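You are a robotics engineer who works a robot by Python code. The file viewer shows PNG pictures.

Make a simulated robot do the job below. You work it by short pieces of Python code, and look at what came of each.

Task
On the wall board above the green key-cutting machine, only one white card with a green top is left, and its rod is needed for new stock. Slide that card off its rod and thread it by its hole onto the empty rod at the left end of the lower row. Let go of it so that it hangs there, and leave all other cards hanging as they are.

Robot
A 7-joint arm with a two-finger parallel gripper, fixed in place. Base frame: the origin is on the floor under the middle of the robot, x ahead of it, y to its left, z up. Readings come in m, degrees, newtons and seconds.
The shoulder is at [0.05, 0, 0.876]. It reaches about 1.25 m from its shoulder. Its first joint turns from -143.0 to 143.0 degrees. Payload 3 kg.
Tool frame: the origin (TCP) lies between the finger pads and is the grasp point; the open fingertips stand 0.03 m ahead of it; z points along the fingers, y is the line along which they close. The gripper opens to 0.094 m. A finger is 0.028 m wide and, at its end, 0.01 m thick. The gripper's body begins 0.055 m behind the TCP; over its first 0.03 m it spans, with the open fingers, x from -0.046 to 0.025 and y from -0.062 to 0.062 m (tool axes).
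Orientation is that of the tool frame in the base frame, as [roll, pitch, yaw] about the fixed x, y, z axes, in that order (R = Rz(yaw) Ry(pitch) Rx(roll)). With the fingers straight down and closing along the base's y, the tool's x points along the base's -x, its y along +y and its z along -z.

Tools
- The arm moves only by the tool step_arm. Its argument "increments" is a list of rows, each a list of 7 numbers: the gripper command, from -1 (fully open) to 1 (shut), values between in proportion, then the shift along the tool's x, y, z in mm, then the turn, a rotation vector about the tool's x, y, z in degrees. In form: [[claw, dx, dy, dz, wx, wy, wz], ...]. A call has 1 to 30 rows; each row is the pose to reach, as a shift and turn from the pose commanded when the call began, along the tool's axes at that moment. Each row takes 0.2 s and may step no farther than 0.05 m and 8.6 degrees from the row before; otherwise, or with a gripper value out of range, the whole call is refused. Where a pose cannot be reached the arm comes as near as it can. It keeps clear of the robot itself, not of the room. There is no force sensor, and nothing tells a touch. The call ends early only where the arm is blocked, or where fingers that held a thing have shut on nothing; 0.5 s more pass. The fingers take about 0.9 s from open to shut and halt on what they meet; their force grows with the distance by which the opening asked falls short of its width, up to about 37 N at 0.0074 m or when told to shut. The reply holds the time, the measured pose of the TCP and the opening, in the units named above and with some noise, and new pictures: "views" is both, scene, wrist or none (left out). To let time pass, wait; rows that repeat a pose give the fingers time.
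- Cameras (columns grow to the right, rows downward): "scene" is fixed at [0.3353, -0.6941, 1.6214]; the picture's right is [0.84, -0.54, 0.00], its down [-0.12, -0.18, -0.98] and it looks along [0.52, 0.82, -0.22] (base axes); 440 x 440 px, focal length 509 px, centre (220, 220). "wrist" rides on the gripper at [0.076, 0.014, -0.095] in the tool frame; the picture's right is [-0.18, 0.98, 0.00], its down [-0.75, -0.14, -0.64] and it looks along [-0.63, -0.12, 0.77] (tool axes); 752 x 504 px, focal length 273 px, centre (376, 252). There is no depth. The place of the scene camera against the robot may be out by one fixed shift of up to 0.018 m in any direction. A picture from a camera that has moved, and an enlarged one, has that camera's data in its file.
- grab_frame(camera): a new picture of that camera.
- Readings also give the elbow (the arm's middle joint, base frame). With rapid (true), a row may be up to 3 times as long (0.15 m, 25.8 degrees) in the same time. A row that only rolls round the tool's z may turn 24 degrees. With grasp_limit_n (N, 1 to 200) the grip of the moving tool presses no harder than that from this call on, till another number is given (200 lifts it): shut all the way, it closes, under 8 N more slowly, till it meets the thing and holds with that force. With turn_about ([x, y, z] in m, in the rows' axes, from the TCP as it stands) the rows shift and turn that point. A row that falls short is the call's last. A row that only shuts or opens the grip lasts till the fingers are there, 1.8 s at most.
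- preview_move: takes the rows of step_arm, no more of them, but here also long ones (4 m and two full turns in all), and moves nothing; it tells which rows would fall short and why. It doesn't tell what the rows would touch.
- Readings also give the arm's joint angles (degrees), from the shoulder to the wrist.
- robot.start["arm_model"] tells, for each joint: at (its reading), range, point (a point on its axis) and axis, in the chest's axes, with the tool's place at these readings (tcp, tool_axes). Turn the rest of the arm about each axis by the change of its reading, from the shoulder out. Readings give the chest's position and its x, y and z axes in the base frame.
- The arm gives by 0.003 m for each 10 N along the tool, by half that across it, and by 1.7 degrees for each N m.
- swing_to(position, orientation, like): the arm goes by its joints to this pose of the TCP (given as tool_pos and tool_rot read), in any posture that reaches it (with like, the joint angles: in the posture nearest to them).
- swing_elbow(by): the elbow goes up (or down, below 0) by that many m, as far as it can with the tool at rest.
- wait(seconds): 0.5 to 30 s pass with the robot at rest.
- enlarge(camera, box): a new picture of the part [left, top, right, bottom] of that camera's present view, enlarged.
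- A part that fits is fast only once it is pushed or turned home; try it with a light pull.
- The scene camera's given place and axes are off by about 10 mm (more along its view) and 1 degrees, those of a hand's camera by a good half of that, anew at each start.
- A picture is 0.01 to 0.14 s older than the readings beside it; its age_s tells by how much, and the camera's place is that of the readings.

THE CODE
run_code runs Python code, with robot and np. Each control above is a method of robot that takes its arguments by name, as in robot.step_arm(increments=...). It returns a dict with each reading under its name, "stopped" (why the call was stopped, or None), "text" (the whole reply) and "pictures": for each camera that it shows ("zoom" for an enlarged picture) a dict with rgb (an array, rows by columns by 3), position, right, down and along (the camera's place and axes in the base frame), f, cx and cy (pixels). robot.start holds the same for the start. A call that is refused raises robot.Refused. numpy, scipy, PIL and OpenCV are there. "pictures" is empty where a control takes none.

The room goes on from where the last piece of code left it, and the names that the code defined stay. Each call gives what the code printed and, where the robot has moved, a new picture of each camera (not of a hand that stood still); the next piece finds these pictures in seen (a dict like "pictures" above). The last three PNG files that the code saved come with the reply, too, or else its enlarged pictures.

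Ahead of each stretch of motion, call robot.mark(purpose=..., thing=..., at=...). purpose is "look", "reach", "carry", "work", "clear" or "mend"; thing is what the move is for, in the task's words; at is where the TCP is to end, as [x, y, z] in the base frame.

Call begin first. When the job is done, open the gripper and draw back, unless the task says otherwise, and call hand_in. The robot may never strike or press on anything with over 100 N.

Request:
begin()

```text
The code runs in /workdir/runs/start0.
time_s: 0.0
tool_pos: [0.5735, -0.0342, 1.1886]
tool_rot: [-180.0, 0.0, 180.0]
finger_gap: 0.094
joint angles: [2.3, 4.5, 1.0, 19.8, -2.0, 29.2, -2.7]
elbow: [0.312, -0.0224, 1.507]
chest position: [0.0005, -0.0003, 0.9615]
chest axes: [[1.0, 0.0, -0.0001], [0.0, 1.0, 0.0], [0.0001, 0.0, 1.0]]
at 0 s; pictures: scene, wrist
```

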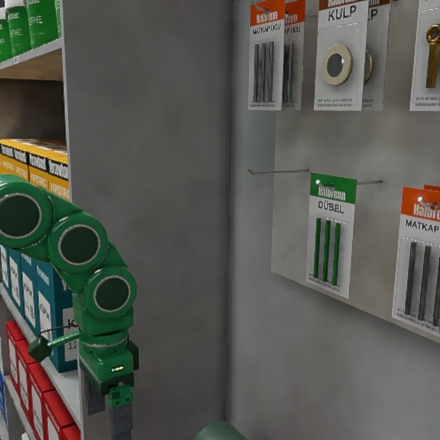

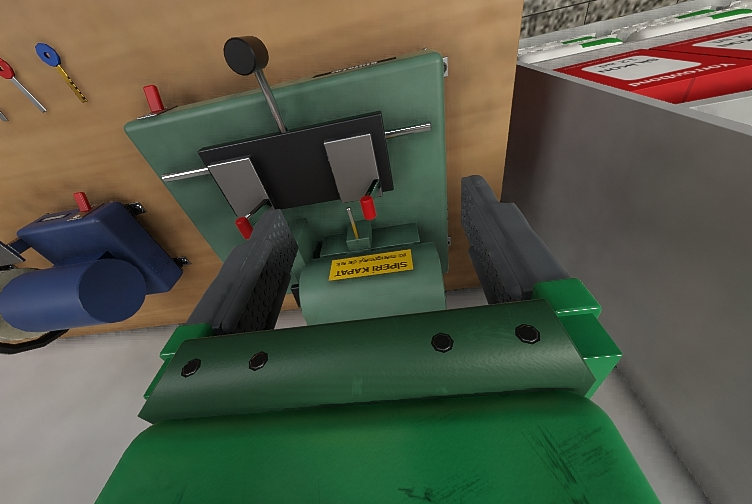

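```python
import json
print(robot.start.keys())
print(robot.start['text'])
print(robot.start['arm_model'])
for k,p in robot.start['pictures'].items():
    print(k,{a:b for a,b in p.items() if a!='rgb'})
z1=robot.enlarge(camera='scene',box=[235,150,395,310])
z2=robot.enlarge(camera='scene',box=[300,160,390,220])
z3=robot.enlarge(camera='scene',box=[240,140,320,200])
for z in (z1,z2,z3): print({a:(b if a!='rgb' else b.shape) for a,b in z['pictures']['zoom'].items()})
```

```text
dict_keys(['stopped', 'text', 'time_s', 'tool_pos', 'tool_rot', 'finger_gap', 'joint angles', 'elbow', 'chest position', 'chest axes', 'pictures', 'arm_model'])
time_s: 0.0
tool_pos: [0.5735, -0.0342, 1.1886]
tool_rot: [-180.0, 0.0, 180.0]
finger_gap: 0.094
joint angles: [2.3, 4.5, 1.0, 19.8, -2.0, 29.2, -2.7]
elbow: [0.312, -0.0224, 1.507]
chest position: [0.0005, -0.0003, 0.9615]
chest axes: [[1.0, 0.0, -0.0001], [0.0, 1.0, 0.0], [0.0001, 0.0, 1.0]]
{'at': [2.29, 4.47, 1.03, 19.76, -2.01, 29.18, -2.68], 'range': [[-141.0, 141.0], [-24.0, 37.0], [-36.0, 36.0], [-17.0, 37.0], [-164.0, 164.0], [-39.0, 39.0], [-172.0, 172.0]], 'point': [[0.0499, 0.0, -0.0848], [0.069, -0.0008, 0.1626], [0.1068, -0.0038, 0.3218], [0.3134, -0.0216, 0.5434], [0.395, -0.0254, 0.5399], [0.5734, -0.0337, 0.4225], [0.5734, -0.0337, 0.3625]], 'axis': [[0.0001, 0.0, -1.0], [0.1198, 2.9976, 0.0001], [1.944, -0.0777, -0.4635], [0.1931, 3.9929, 0.1405], [0.998, -0.0467, -0.043], [0.1404, 2.9967, 0.0], [-0.0001, 0.0, -1.0]], 'slides': [False, False, False, False, False, False, False], 'tcp': [0.5734, -0.0337, 0.2275], 'tool_axes': [[-1.0, 0.0, 0.0001], [0.0, 1.0, 0.0], [-0.0001, 0.0, -1.0]]}
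scene {'position': array([ 0.3353, -0.6941,  1.6214]), 'right': array([ 0.8442, -0.536 ,  0.    ]), 'down': array([-0.1158, -0.1824, -0.9764]), 'along': array([ 0.5233,  0.8243, -0.2161]), 'f': 508.9, 'cx': 220.0, 'cy': 220.0, 'age_s': 0.11}
wrist {'position': array([ 0.4963, -0.0194,  1.2821]), 'right': array([ 1.837e-01,  9.830e-01, -3.000e-04]), 'down': array([ 0.7532, -0.1406,  0.6426]), 'along': array([ 0.6316, -0.1182, -0.7662]), 'f': 272.7, 'cx': 376.0, 'cy': 252.0, 'age_s': 0.104}
{'position': array([ 0.3353, -0.6941,  1.6214]), 'right': array([ 0.8442, -0.536 ,  0.    ]), 'down': array([-0.1158, -0.1824, -0.9764]), 'along': array([ 0.5233,  0.8243, -0.2161]), 'f': 1399.5, 'cx': -41.2, 'cy': 192.5, 'age_s': 0.11, 'rgb': (440, 440, 3)}
{'position': array([ 0.3353, -0.6941,  1.6214]), 'right': array([ 0.8442, -0.536 ,  0.    ]), 'down': array([-0.1158, -0.1824, -0.9764]), 'along': array([ 0.5233,  0.8243, -0.2161]), 'f': 2487.9, 'cx': -391.1, 'cy': 366.7, 'age_s': 0.11, 'rgb': (440, 440, 3)}
{'position': array([ 0.3353, -0.6941,  1.6214]), 'right': array([ 0.8442, -0.536 ,  0.    ]), 'down': array([-0.1158, -0.1824, -0.9764]), 'along': array([ 0.5233,  0.8243, -0.2161]), 'f': 2798.9, 'cx': -110.0, 'cy': 495.0, 'age_s': 0.11, 'rgb': (440, 440, 3)}
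at 0 s; pictures: 002_zoom.png, 003_zoom.png, 004_zoom.png
```

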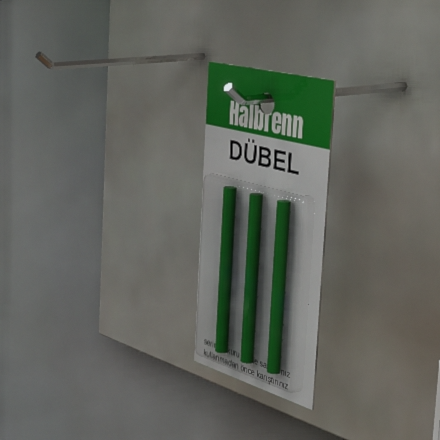

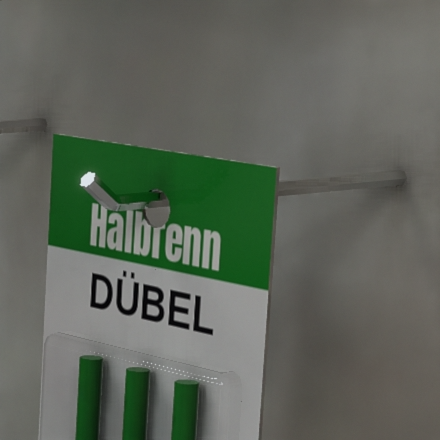

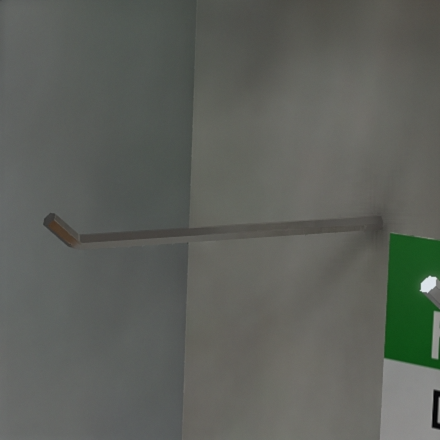

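```python
from PIL import Image
import cv2
from scipy.spatial.transform import Rotation as Rot
def ray(p,u,v):
    d=p['along']+p['right']*(u-p['cx'])/p['f']+p['down']*(v-p['cy'])/p['f']
    return np.array(p['position']),d/np.linalg.norm(d)
def proj(p,X):
    d=np.array(X)-p['position']; z=d@p['along']
    return np.array([p['cx']+p['f']*(d@p['right'])/z,p['cy']+p['f']*(d@p['down'])/z])
def tri(rs):
    A=np.zeros((3,3));b=np.zeros(3)
    for o,d in rs:
        M=np.eye(3)-np.outer(d,d);A+=M;b+=M@o
    X=np.linalg.solve(A,b)
    return X,[np.linalg.norm(np.cross(X-o,d)) for o,d in rs]
def hit(r,ax,val):
    o,d=r; return o+d*(val-o[ax])/d[ax]
def save(p,name,s=2,gain=1.0):
    im=np.clip(p['rgb'].astype(float)*gain,0,255).astype(np.uint8)
    Image.fromarray(im).resize((int(im.shape[1]*s),int(im.shape[0]*s)),Image.LANCZOS).save(name)
np.set_printoptions(precision=4,suppress=True)
S0=robot.start['pictures']['scene'];W0=robot.start['pictures']['wrist']
save(S0,'s0.png',2.5,1.3);save(W0,'w0.png',2,1.2)
def xy(r1,r2):
    A=np.array([r1[1][:2],-r2[1][:2]]).T
    t=np.linalg.solve(A,r2[0][:2]-r1[0][:2]); return r1[0][:2]+t[0]*r1[1][:2]
print('corner',xy(ray(S0,229,250),ray(W0,700,470)))
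print('panel front',xy(ray(S0,70,190),ray(W0,640,100)))
```

```text
corner [0.9932 0.3014]
panel front [0.5857 0.1897]
at 0 s; pictures: s0.png, w0.png
```

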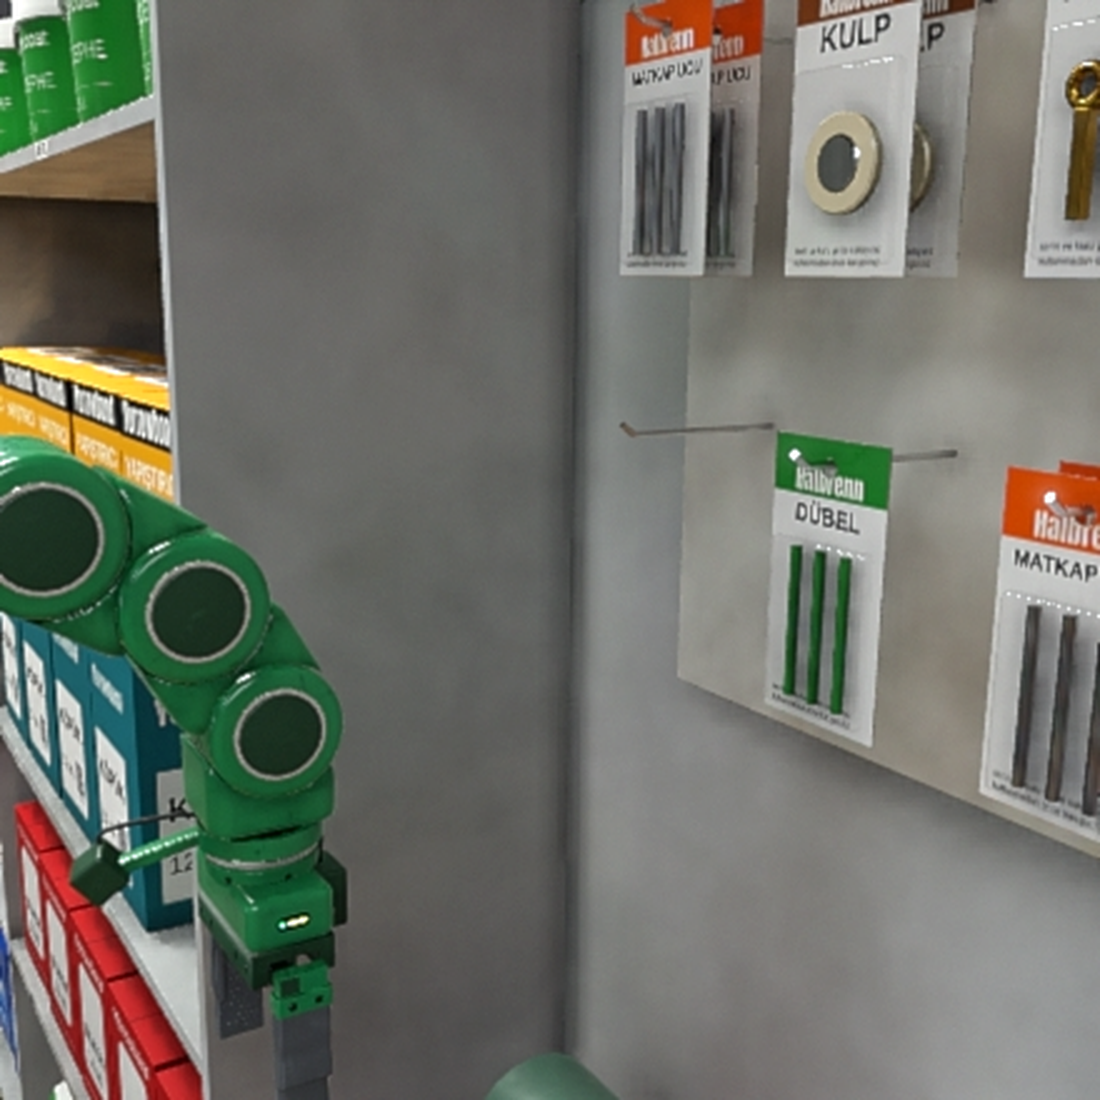

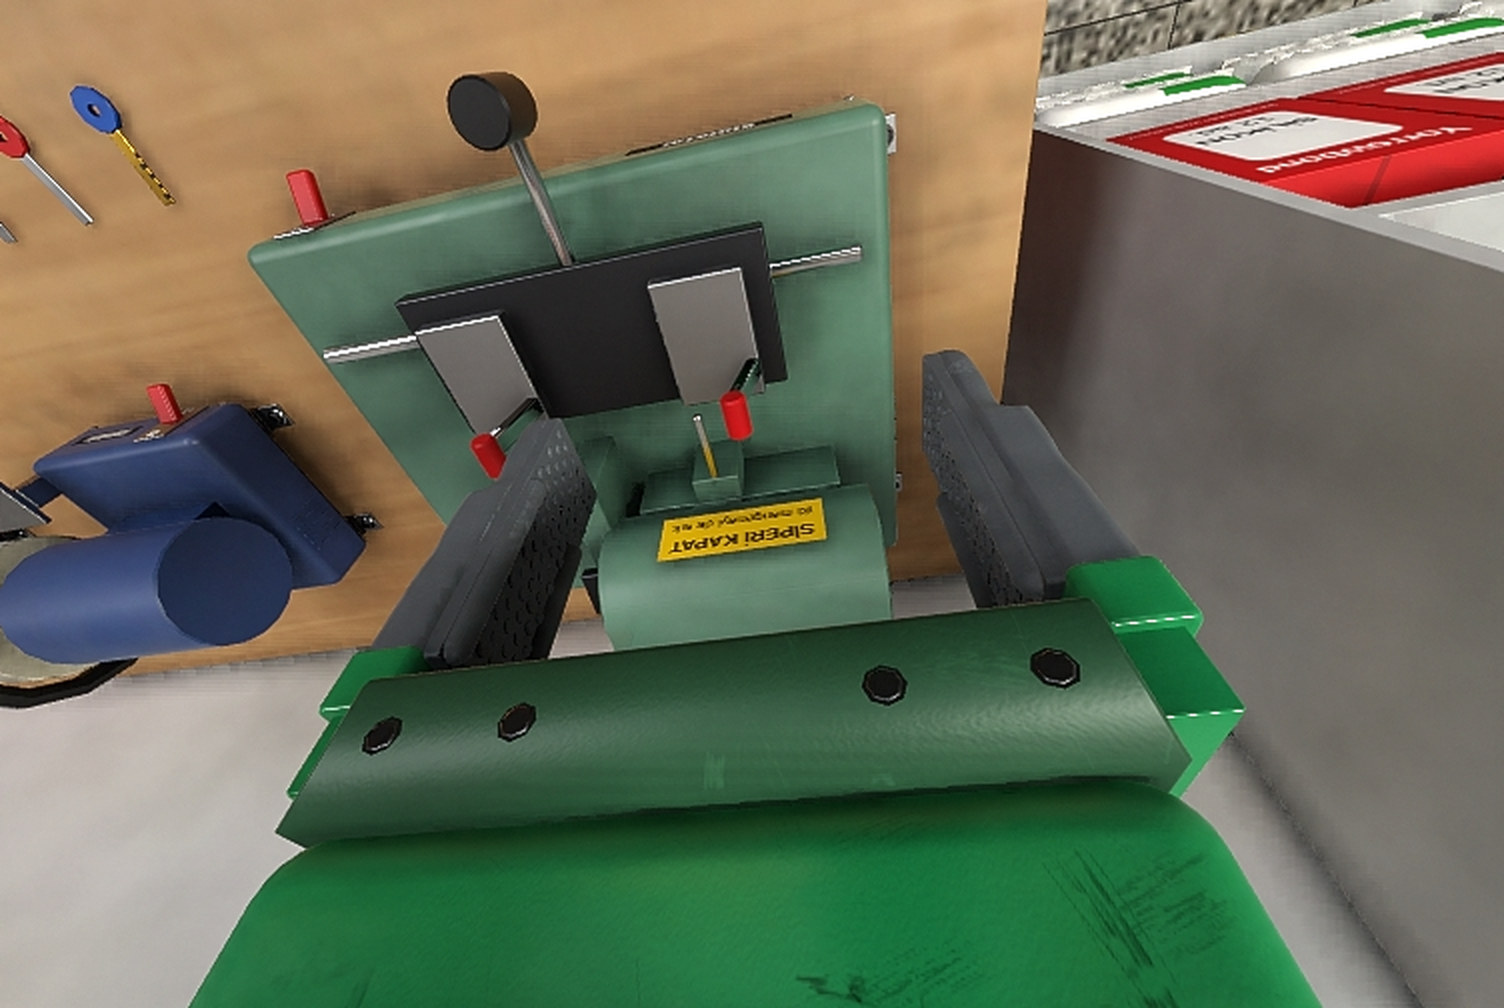

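```python
Z1,Z2,Z3=[z['pictures']['zoom'] for z in (z1,z2,z3)]
for xw in (0.93,0.98):
    print('xw',xw)
    b1=hit(ray(Z2,403,177),0,xw); b2=hit(ray(Z3,382,222),0,xw)
    print('roots',b1,b2)
    print('bend1',hit(ray(Z2,115,202),1,b1[1]),'tip1',hit(ray(Z2,88,180),1,b1[1]))
    print('bend2',hit(ray(Z3,75,242),1,b2[1]),'tip2',hit(ray(Z3,49,218),1,b2[1]))
    h=hit(ray(Z2,157,208),1,b1[1]);print('hole',h)
    for uv in [(208,62),(335,80),(313,408),(195,361)]: print(hit(ray(Z1,*uv),0,h[0]))
print(proj(S0,[0.5735,-0.0342,1.1886]),proj(S0,W0['position']))
```

```text
xw 0.93
roots [ 0.93   -0.1992  1.5163] [ 0.93   -0.0429  1.5162]
bend1 [ 0.8135 -0.1992  1.5183] tip1 [ 0.8032 -0.1992  1.5252]
bend2 [ 0.812  -0.0429  1.518 ] tip2 [ 0.8027 -0.0429  1.5256]
hole [ 0.8294 -0.1992  1.5153]
[ 0.8294 -0.1556  1.5311]
[ 0.8294 -0.242   1.5319]
[ 0.8294 -0.2402  1.3696]
[ 0.8294 -0.1545  1.3685]
xw 0.98
roots [ 0.98   -0.1575  1.5075] [0.98   0.0118 1.5073]
bend1 [ 0.8537 -0.1575  1.5097] tip1 [ 0.8425 -0.1575  1.5171]
bend2 [0.8521 0.0118 1.5093] tip2 [0.842  0.0118 1.5175]
hole [ 0.871  -0.1575  1.5064]
[ 0.871  -0.1103  1.5235]
[ 0.871  -0.204   1.5243]
[ 0.871  -0.2021  1.3484]
[ 0.871  -0.1091  1.3472]
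[118.0923 403.3833] [ 59.056  355.1759]
at 0 s; pictures: none, as the robot has not moved
```

```python
def zoom(cam,box):
    return robot.enlarge(camera=cam,box=[int(b) for b in box])['pictures']['zoom']
def mosaic(cam,box,n=74):
    # stitched 6x zoom
    l,t,r,b=box
    rows=[];first=None
    for y in range(t,b,n):
        row=[]
        for x in range(l,r,n):
            z=zoom(cam,[x,y,x+n,y+n])
            if first is None:first=z
            row.append(z['rgb'])
        rows.append(np.hstack(row))
    p=dict(first);p['rgb']=np.vstack(rows);return p
M1=mosaic('scene',[240,160,388,308]);save(M1,'m1.png',1.3,1.5)
M2=mosaic('scene',[20,292,168,440]);save(M2,'m2.png',1.3,1.5)
M3=mosaic('scene',[292,0,440,148]);save(M3,'m3.png',1.3,1.3)
print({a:(b if a!='rgb' else b.shape) for a,b in M1.items()})
```

```text
{'position': array([ 0.3353, -0.6941,  1.6214]), 'right': array([ 0.8442, -0.536 ,  0.    ]), 'down': array([-0.1158, -0.1824, -0.9764]), 'along': array([ 0.5233,  0.8243, -0.2161]), 'f': 3025.9, 'cx': -118.9, 'cy': 356.8, 'age_s': 0.11, 'rgb': (880, 880, 3)}
at 0 s; pictures: m1.png, m2.png, m3.png
```

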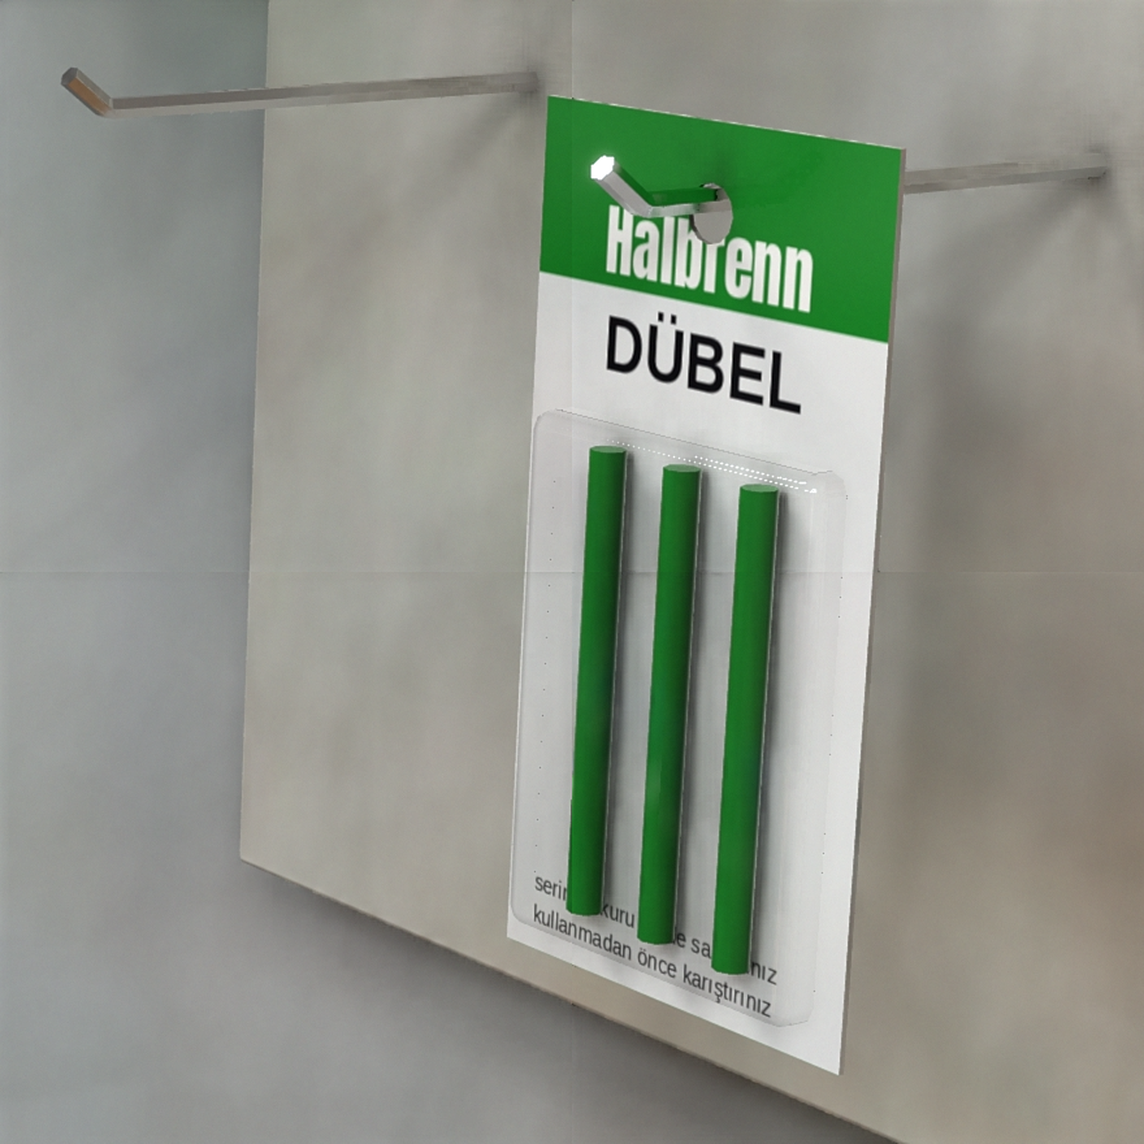

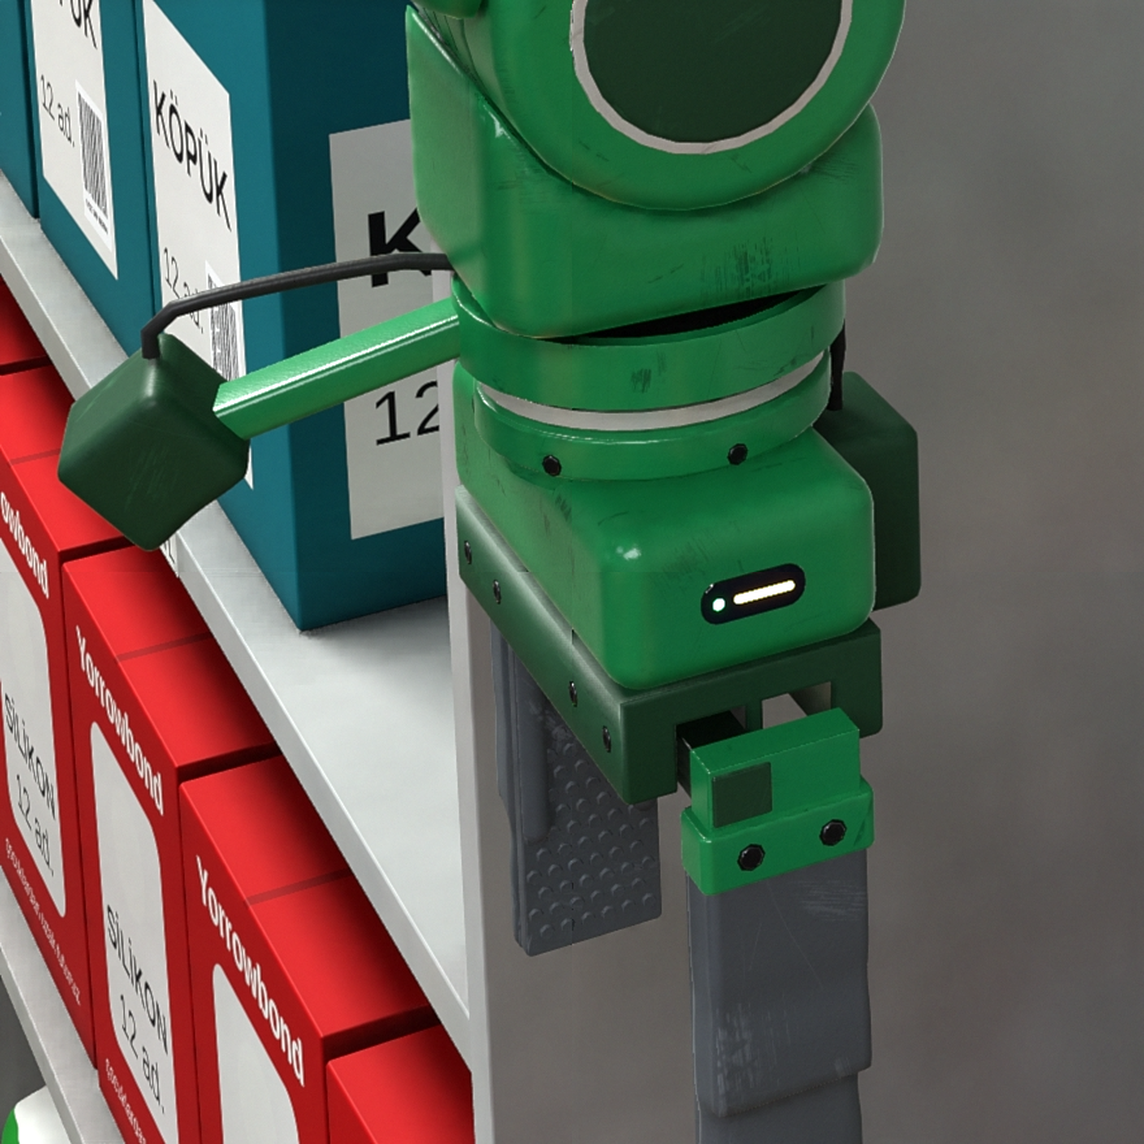

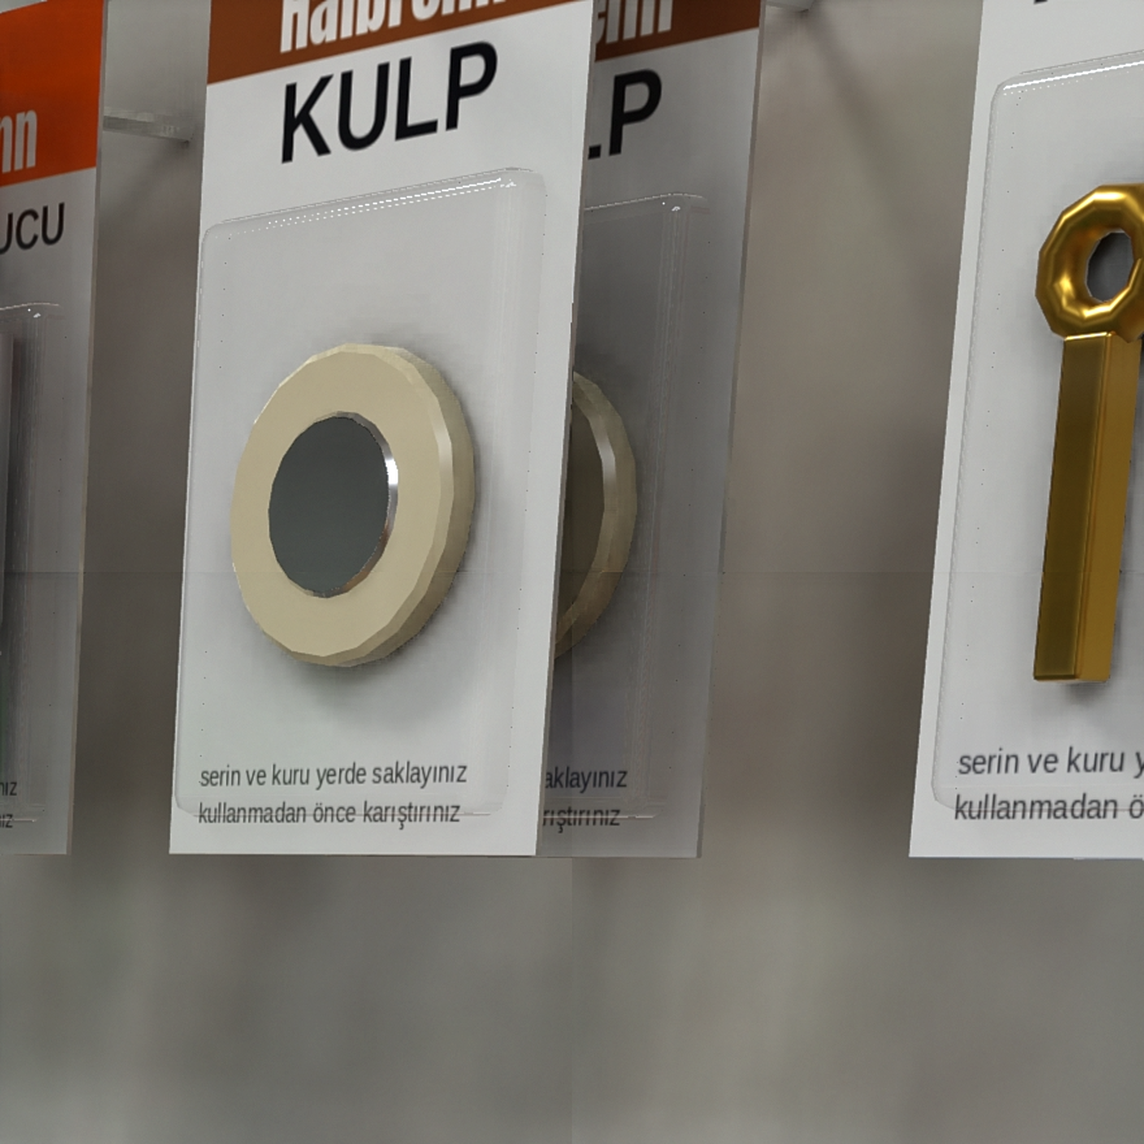

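```python
for X in ([0.5595,0.0128,1.1586],[0.5875,0.0128,1.1586],W0['position']):
    print(proj(M2,X)*1.3)
print(tri([ray(M2,468/1.3,1015/1.3),ray(W0,1378/2,215/2)]))
for zt in (0.85,0.9,0.95):
    print(zt,[hit(ray(W0,u/2,v/2),2,zt) for u,v in [(1033,127),(1003,400),(920,580),(300,650),(150,672)]])
def R_of(rpy): return Rot.from_euler('xyz',rpy,degrees=True)
def rows_between(p0,R0,wps,claw):
    out=[]
    for i,(p,R) in enumerate(wps):
        c=claw[i] if hasattr(claw,'__len__') else claw
        out.append([float(c)]+list(map(float,R0.inv().apply(np.array(p)-p0)*1000))+list(map(float,(R0.inv()*R).as_rotvec(degrees=True))))
    return out
P=np.array(robot.start['tool_pos']);Rc=R_of(robot.start['tool_rot'])
Rdown=Rot.from_matrix(np.array([[0,0,-1],[0,1,0],[1,0,0]]).T) # camera below
Rup=Rot.from_matrix(np.array([[0,0,1],[0,-1,0],[1,0,0]]).T)
for R in (Rdown,Rup):
    print(robot.preview_move(increments=rows_between(P,Rc,[([0.68,-0.15,1.42],R),([0.85,-0.17,1.45],R),([0.8,-0.17,1.45],R),([0.8,0,1.45],R),([0.88,0,1.45],R)],-1))['text'])
```

```text
[613.5768 903.6724]
[744.4791 861.7543]
[301.9031 488.3462]
(array([0.6153, 0.295 , 0.9576]), [np.float64(0.01015728318928225), np.float64(0.010157283189281994)])
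0.85 [array([0.5697, 0.1539, 0.85  ]), array([0.7746, 0.1561, 0.85  ]), array([1.0027, 0.086 , 0.85  ]), array([ 0.9917, -0.7255,  0.85  ]), array([ 0.9991, -0.9678,  0.85  ])]
0.9 [array([0.5612, 0.1338, 0.9   ]), array([0.7424, 0.1358, 0.9   ]), array([0.9441, 0.0738, 0.9   ]), array([ 0.9344, -0.6438,  0.9   ]), array([ 0.9409, -0.8581,  0.9   ])]
0.95 [array([0.5527, 0.1138, 0.95  ]), array([0.7102, 0.1155, 0.95  ]), array([0.8855, 0.0616, 0.95  ]), array([ 0.8771, -0.5621,  0.95  ]), array([ 0.8827, -0.7483,  0.95  ])]
every row is in reach
every row is in reach
at 0 s; pictures: scene, wrist
```

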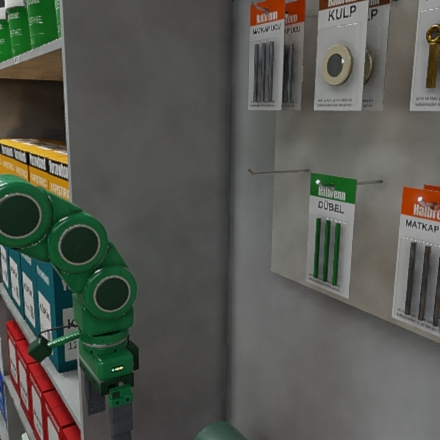

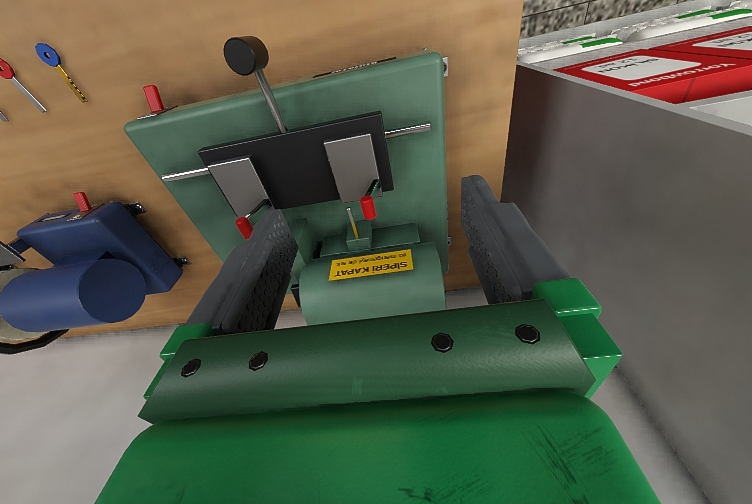

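```python
from scipy.spatial.transform import Slerp
cmdP=P.copy();cmdR=Rc
log=[]
def ease(n):
    t=np.arange(1,n+1)/n
    return 3*t**2-2*t**3
def run(wps,claw,**kw):
    global cmdP,cmdR,last
    r=robot.step_arm(increments=rows_between(cmdP,cmdR,wps,claw),**kw)
    cmdP=np.array(wps[-1][0],float);cmdR=wps[-1][1];last=r
    print(r['text'],r['stopped']);log.append(r)
    return r
def line(p1,R1,n,p0=None,R0=None):
    p0=cmdP if p0 is None else np.array(p0);R0=cmdR if R0 is None else R0
    sl=Slerp([0,1],Rot.concatenate([R0,R1]))
    return [(p0+(np.array(p1)-p0)*s,sl(min(1,s))) for s in ease(n)]
tgt=[0.71,-0.15,1.435]
robot.mark(purpose='reach',thing='white card with a green top',at=tgt)
run(line(tgt,Rdown,17),-1)
```

```text
time_s: 3.9
tool_pos: [0.7099, -0.1504, 1.4352]
tool_rot: [-178.3, 89.8, -178.2]
finger_gap: 0.094
joint angles: [4.6, -0.7, 17.2, 26.0, -15.1, -3.3, -19.5]
elbow: [0.2024, -0.1636, 1.4719]
joints allow a turn about the tool's z of: [290.0, -270.0]
chest position: [0.0004, -0.0003, 0.9615]
chest axes: [[1.0, 0.0, 0.0], [0.0, 1.0, 0.0], [0.0, 0.0, 1.0]] None
at 4 s; pictures: scene, wrist
```

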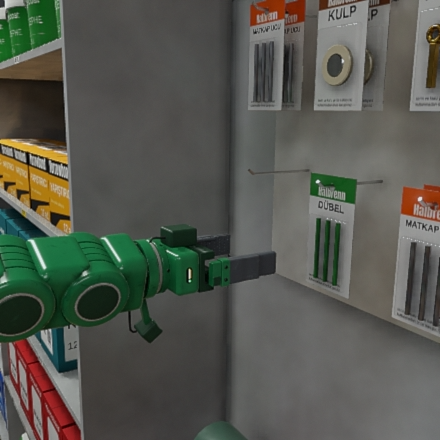

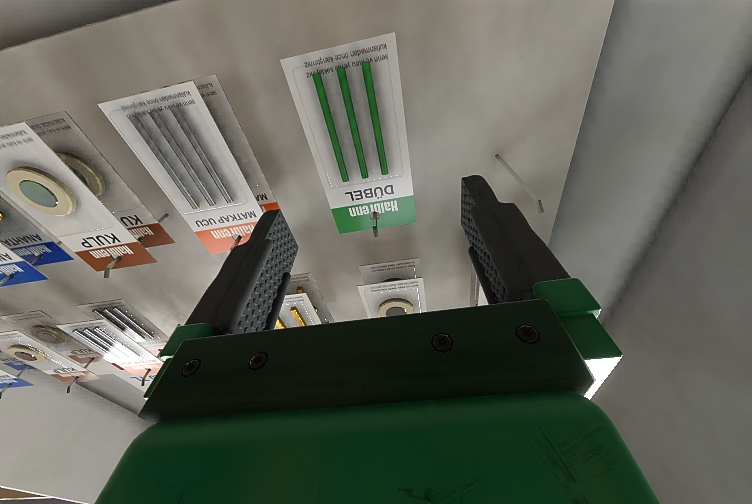

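```python
W1=seen['wrist'];S1=seen['scene']
def mosaic(cam,box,n=None):
    l,t,r,b=box
    nx,ny=(74,74) if cam=='scene' else (188,126)
    if n: nx,ny=n
    rows=[];first=None
    for y in range(t,b,ny):
        row=[]
        for x in range(l,r,nx):
            z=zoom(cam,[x,y,x+nx,y+ny])
            if first is None:first=z
            row.append(z['rgb'])
        rows.append(np.hstack(row))
    p=dict(first);p['rgb']=np.vstack(rows);return p
def info(p): print({a:(b if a!='rgb' else b.shape) for a,b in p.items()})
a=zoom('wrist',[260,20,480,240]);info(a)
b=zoom('wrist',[320,170,430,250]);info(b)
c=zoom('wrist',[475,140,565,230]);info(c)
info(W1)
save(a,'a.png',2,1.3);save(b,'b.png',2,1.3);save(c,'c.png',2,1.3)
W1a,W1b,W1c=a,b,c
```

```text
{'position': array([ 0.6144, -0.1363,  1.3595]), 'right': array([0.0016, 0.983 , 0.1833]), 'down': array([-0.6377, -0.1402,  0.7573]), 'along': array([ 0.7702, -0.1181,  0.6267]), 'f': 624.7, 'cx': 389.7, 'cy': 531.5, 'age_s': 0.114, 'rgb': (504, 752, 3)}
{'position': array([ 0.6144, -0.1363,  1.3595]), 'right': array([0.0016, 0.983 , 0.1833]), 'down': array([-0.6377, -0.1402,  0.7573]), 'along': array([ 0.7702, -0.1181,  0.6267]), 'f': 1717.9, 'cx': 382.3, 'cy': 516.6, 'age_s': 0.114, 'rgb': (504, 752, 3)}
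{'position': array([ 0.6144, -0.1363,  1.3595]), 'right': array([0.0016, 0.983 , 0.1833]), 'down': array([-0.6377, -0.1402,  0.7573]), 'along': array([ 0.7702, -0.1181,  0.6267]), 'f': 1527.0, 'cx': -430.4, 'cy': 627.2, 'age_s': 0.114, 'rgb': (504, 752, 3)}
{'position': array([ 0.6144, -0.1363,  1.3595]), 'right': array([0.0016, 0.983 , 0.1833]), 'down': array([-0.6377, -0.1402,  0.7573]), 'along': array([ 0.7702, -0.1181,  0.6267]), 'f': 272.7, 'cx': 376.0, 'cy': 252.0, 'age_s': 0.114, 'rgb': (504, 752, 3)}
at 4 s; pictures: a.png, b.png, c.png
```

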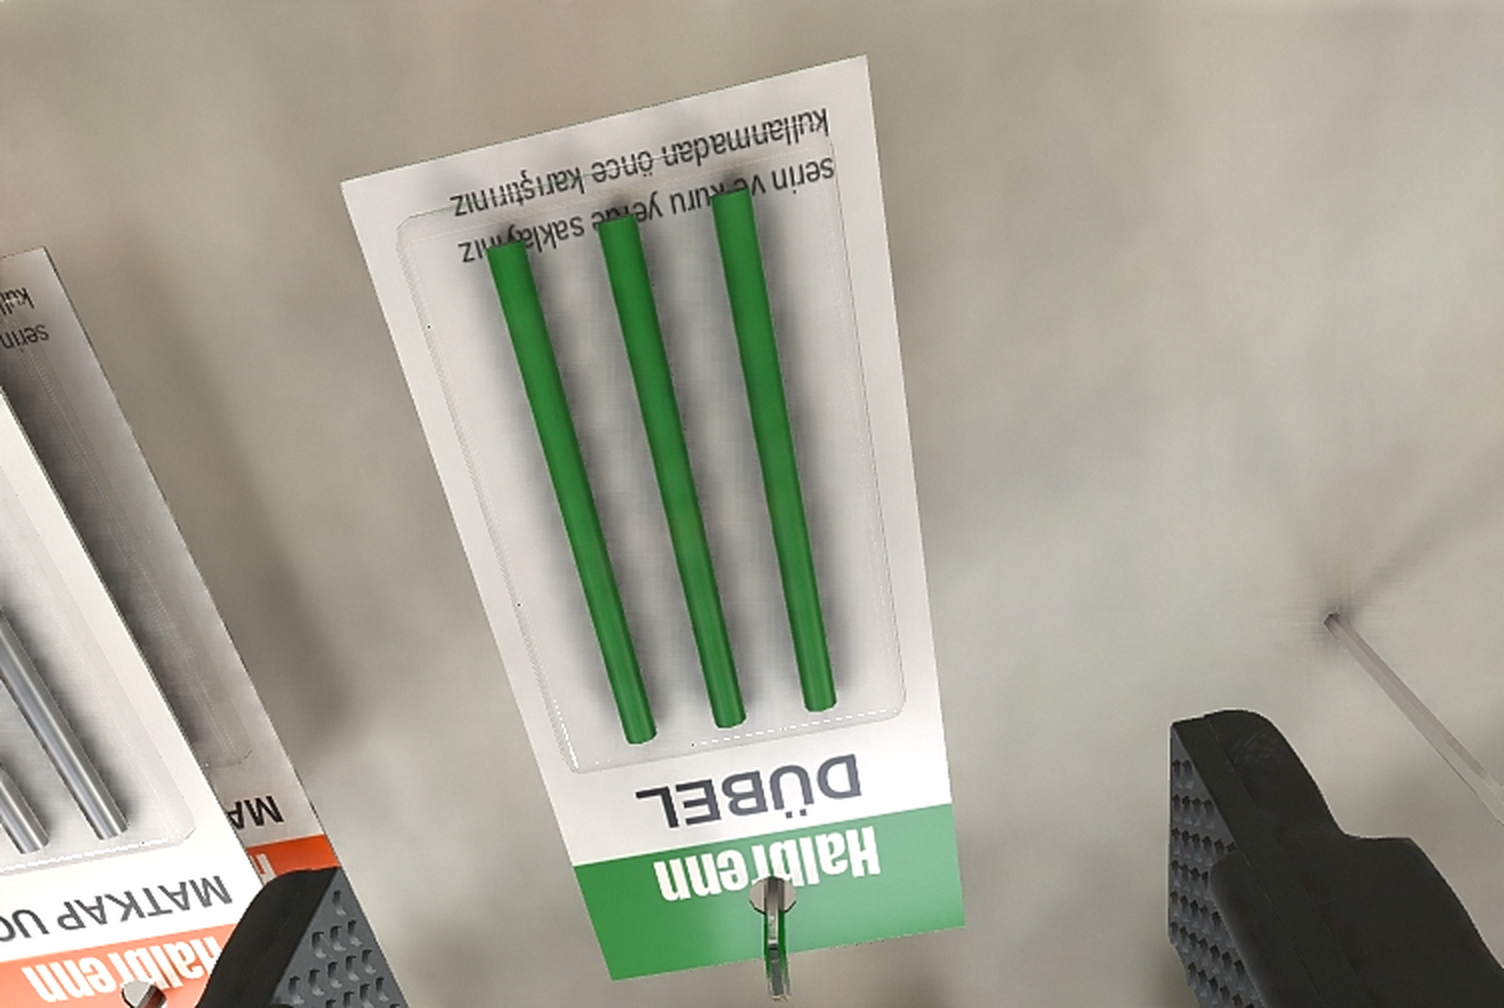

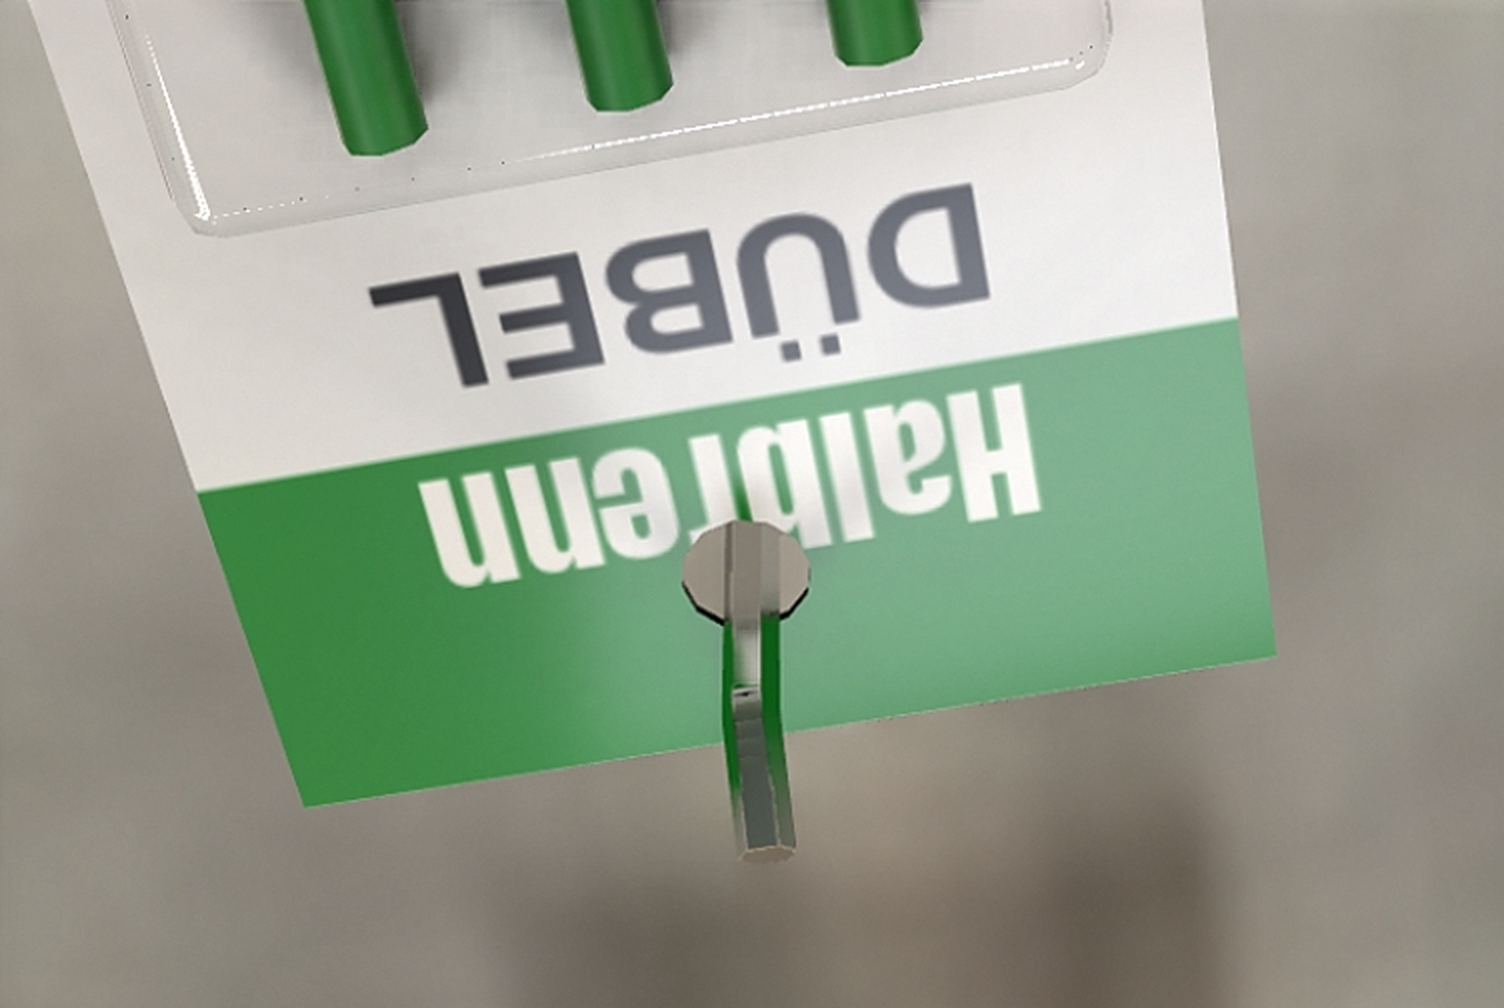

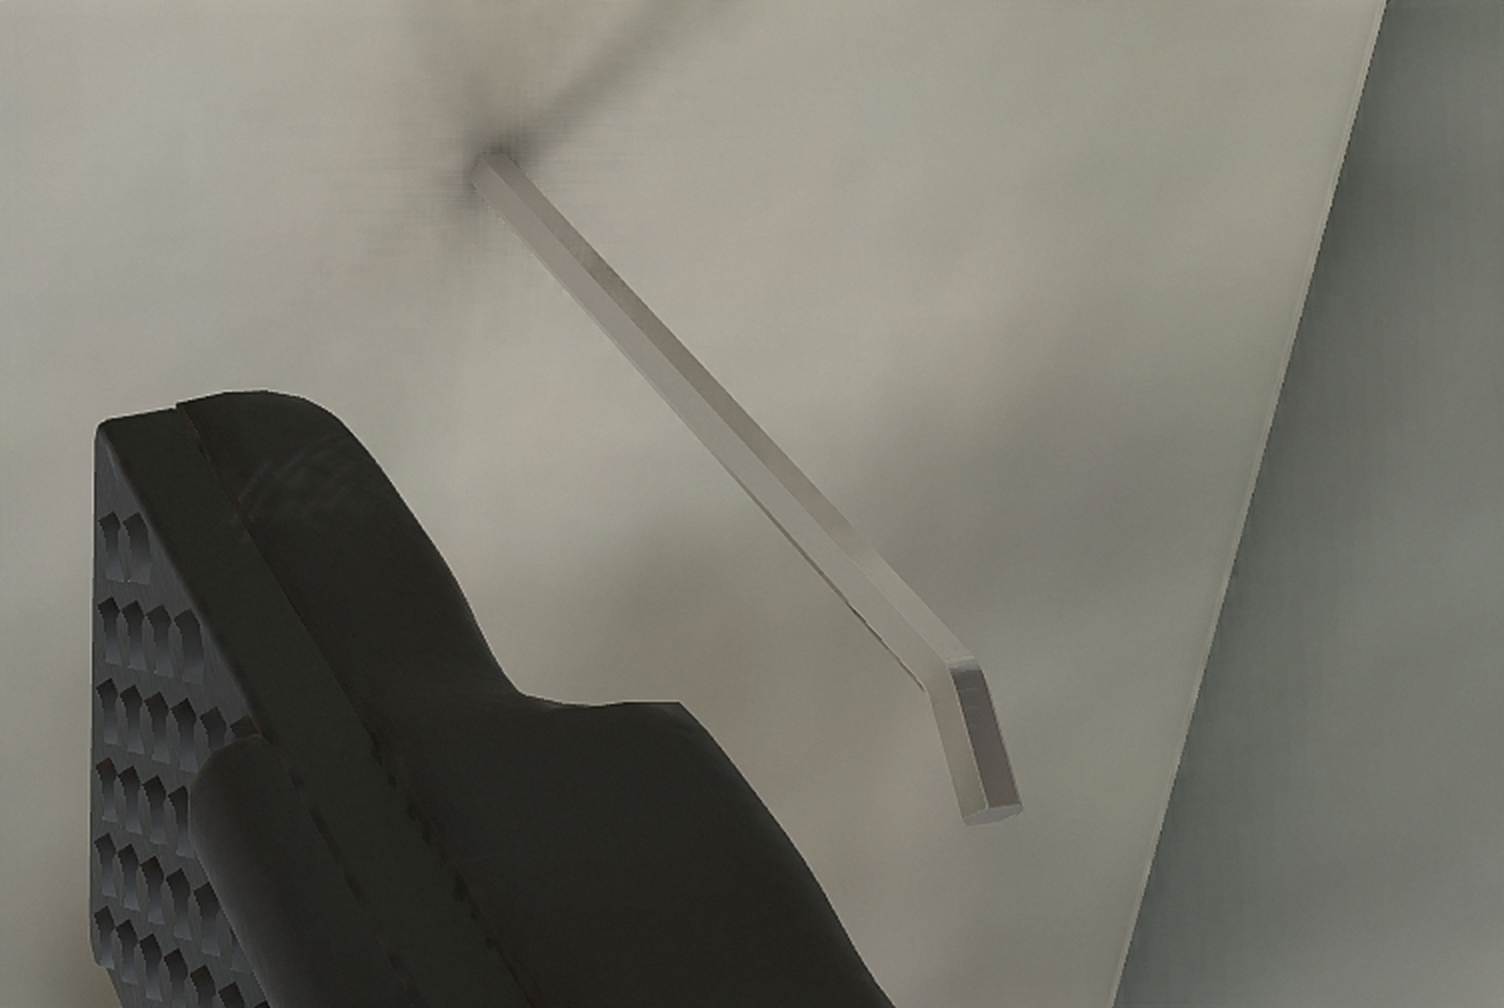

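```python
M4=mosaic('scene',[132,222,280,296]);save(M4,'m4.png',1.75,1.6)
F1=zoom('wrist',[220,195,320,295]);save(F1,'f1.png',2,2.0)
F2=zoom('wrist',[430,165,530,265]);save(F2,'f2.png',2,2.0)
pts={'TL':((548,96),(965,926)),'TR':((901,149),(612,980)),'BR':((839,1075),(341,182)),'BL':((507,937),(866,56)),'GL':((540,271),(951,803)),'GR':((888,343),(573,866))}
for k,(s,w) in pts.items():
    print(k,tri([ray(M1,s[0]/1.3,s[1]/1.3),ray(W1a,w[0]/2,w[1]/2)]))
```

```text
TL (array([ 0.8593, -0.1237,  1.5259]), [np.float64(2.762159360269961e-05), np.float64(2.762159360264465e-05)])
TR (array([ 0.8624, -0.2103,  1.5266]), [np.float64(0.0013694786522429497), np.float64(0.0013694786522427942)])
BR (array([ 0.858 , -0.2117,  1.3597]), [np.float64(0.0060617916785183495), np.float64(0.006061791678517959)])
BL (array([ 0.8521, -0.1267,  1.3608]), [np.float64(0.004605738744019527), np.float64(0.004605738744019677)])
GL (array([ 0.8578, -0.1242,  1.4921]), [np.float64(0.0006334860211090781), np.float64(0.0006334860211093619)])
GR (array([ 0.8611, -0.2105,  1.4926]), [np.float64(0.002184976934451414), np.float64(0.002184976934451357)])
at 4 s; pictures: m4.png, f1.png, f2.png
```

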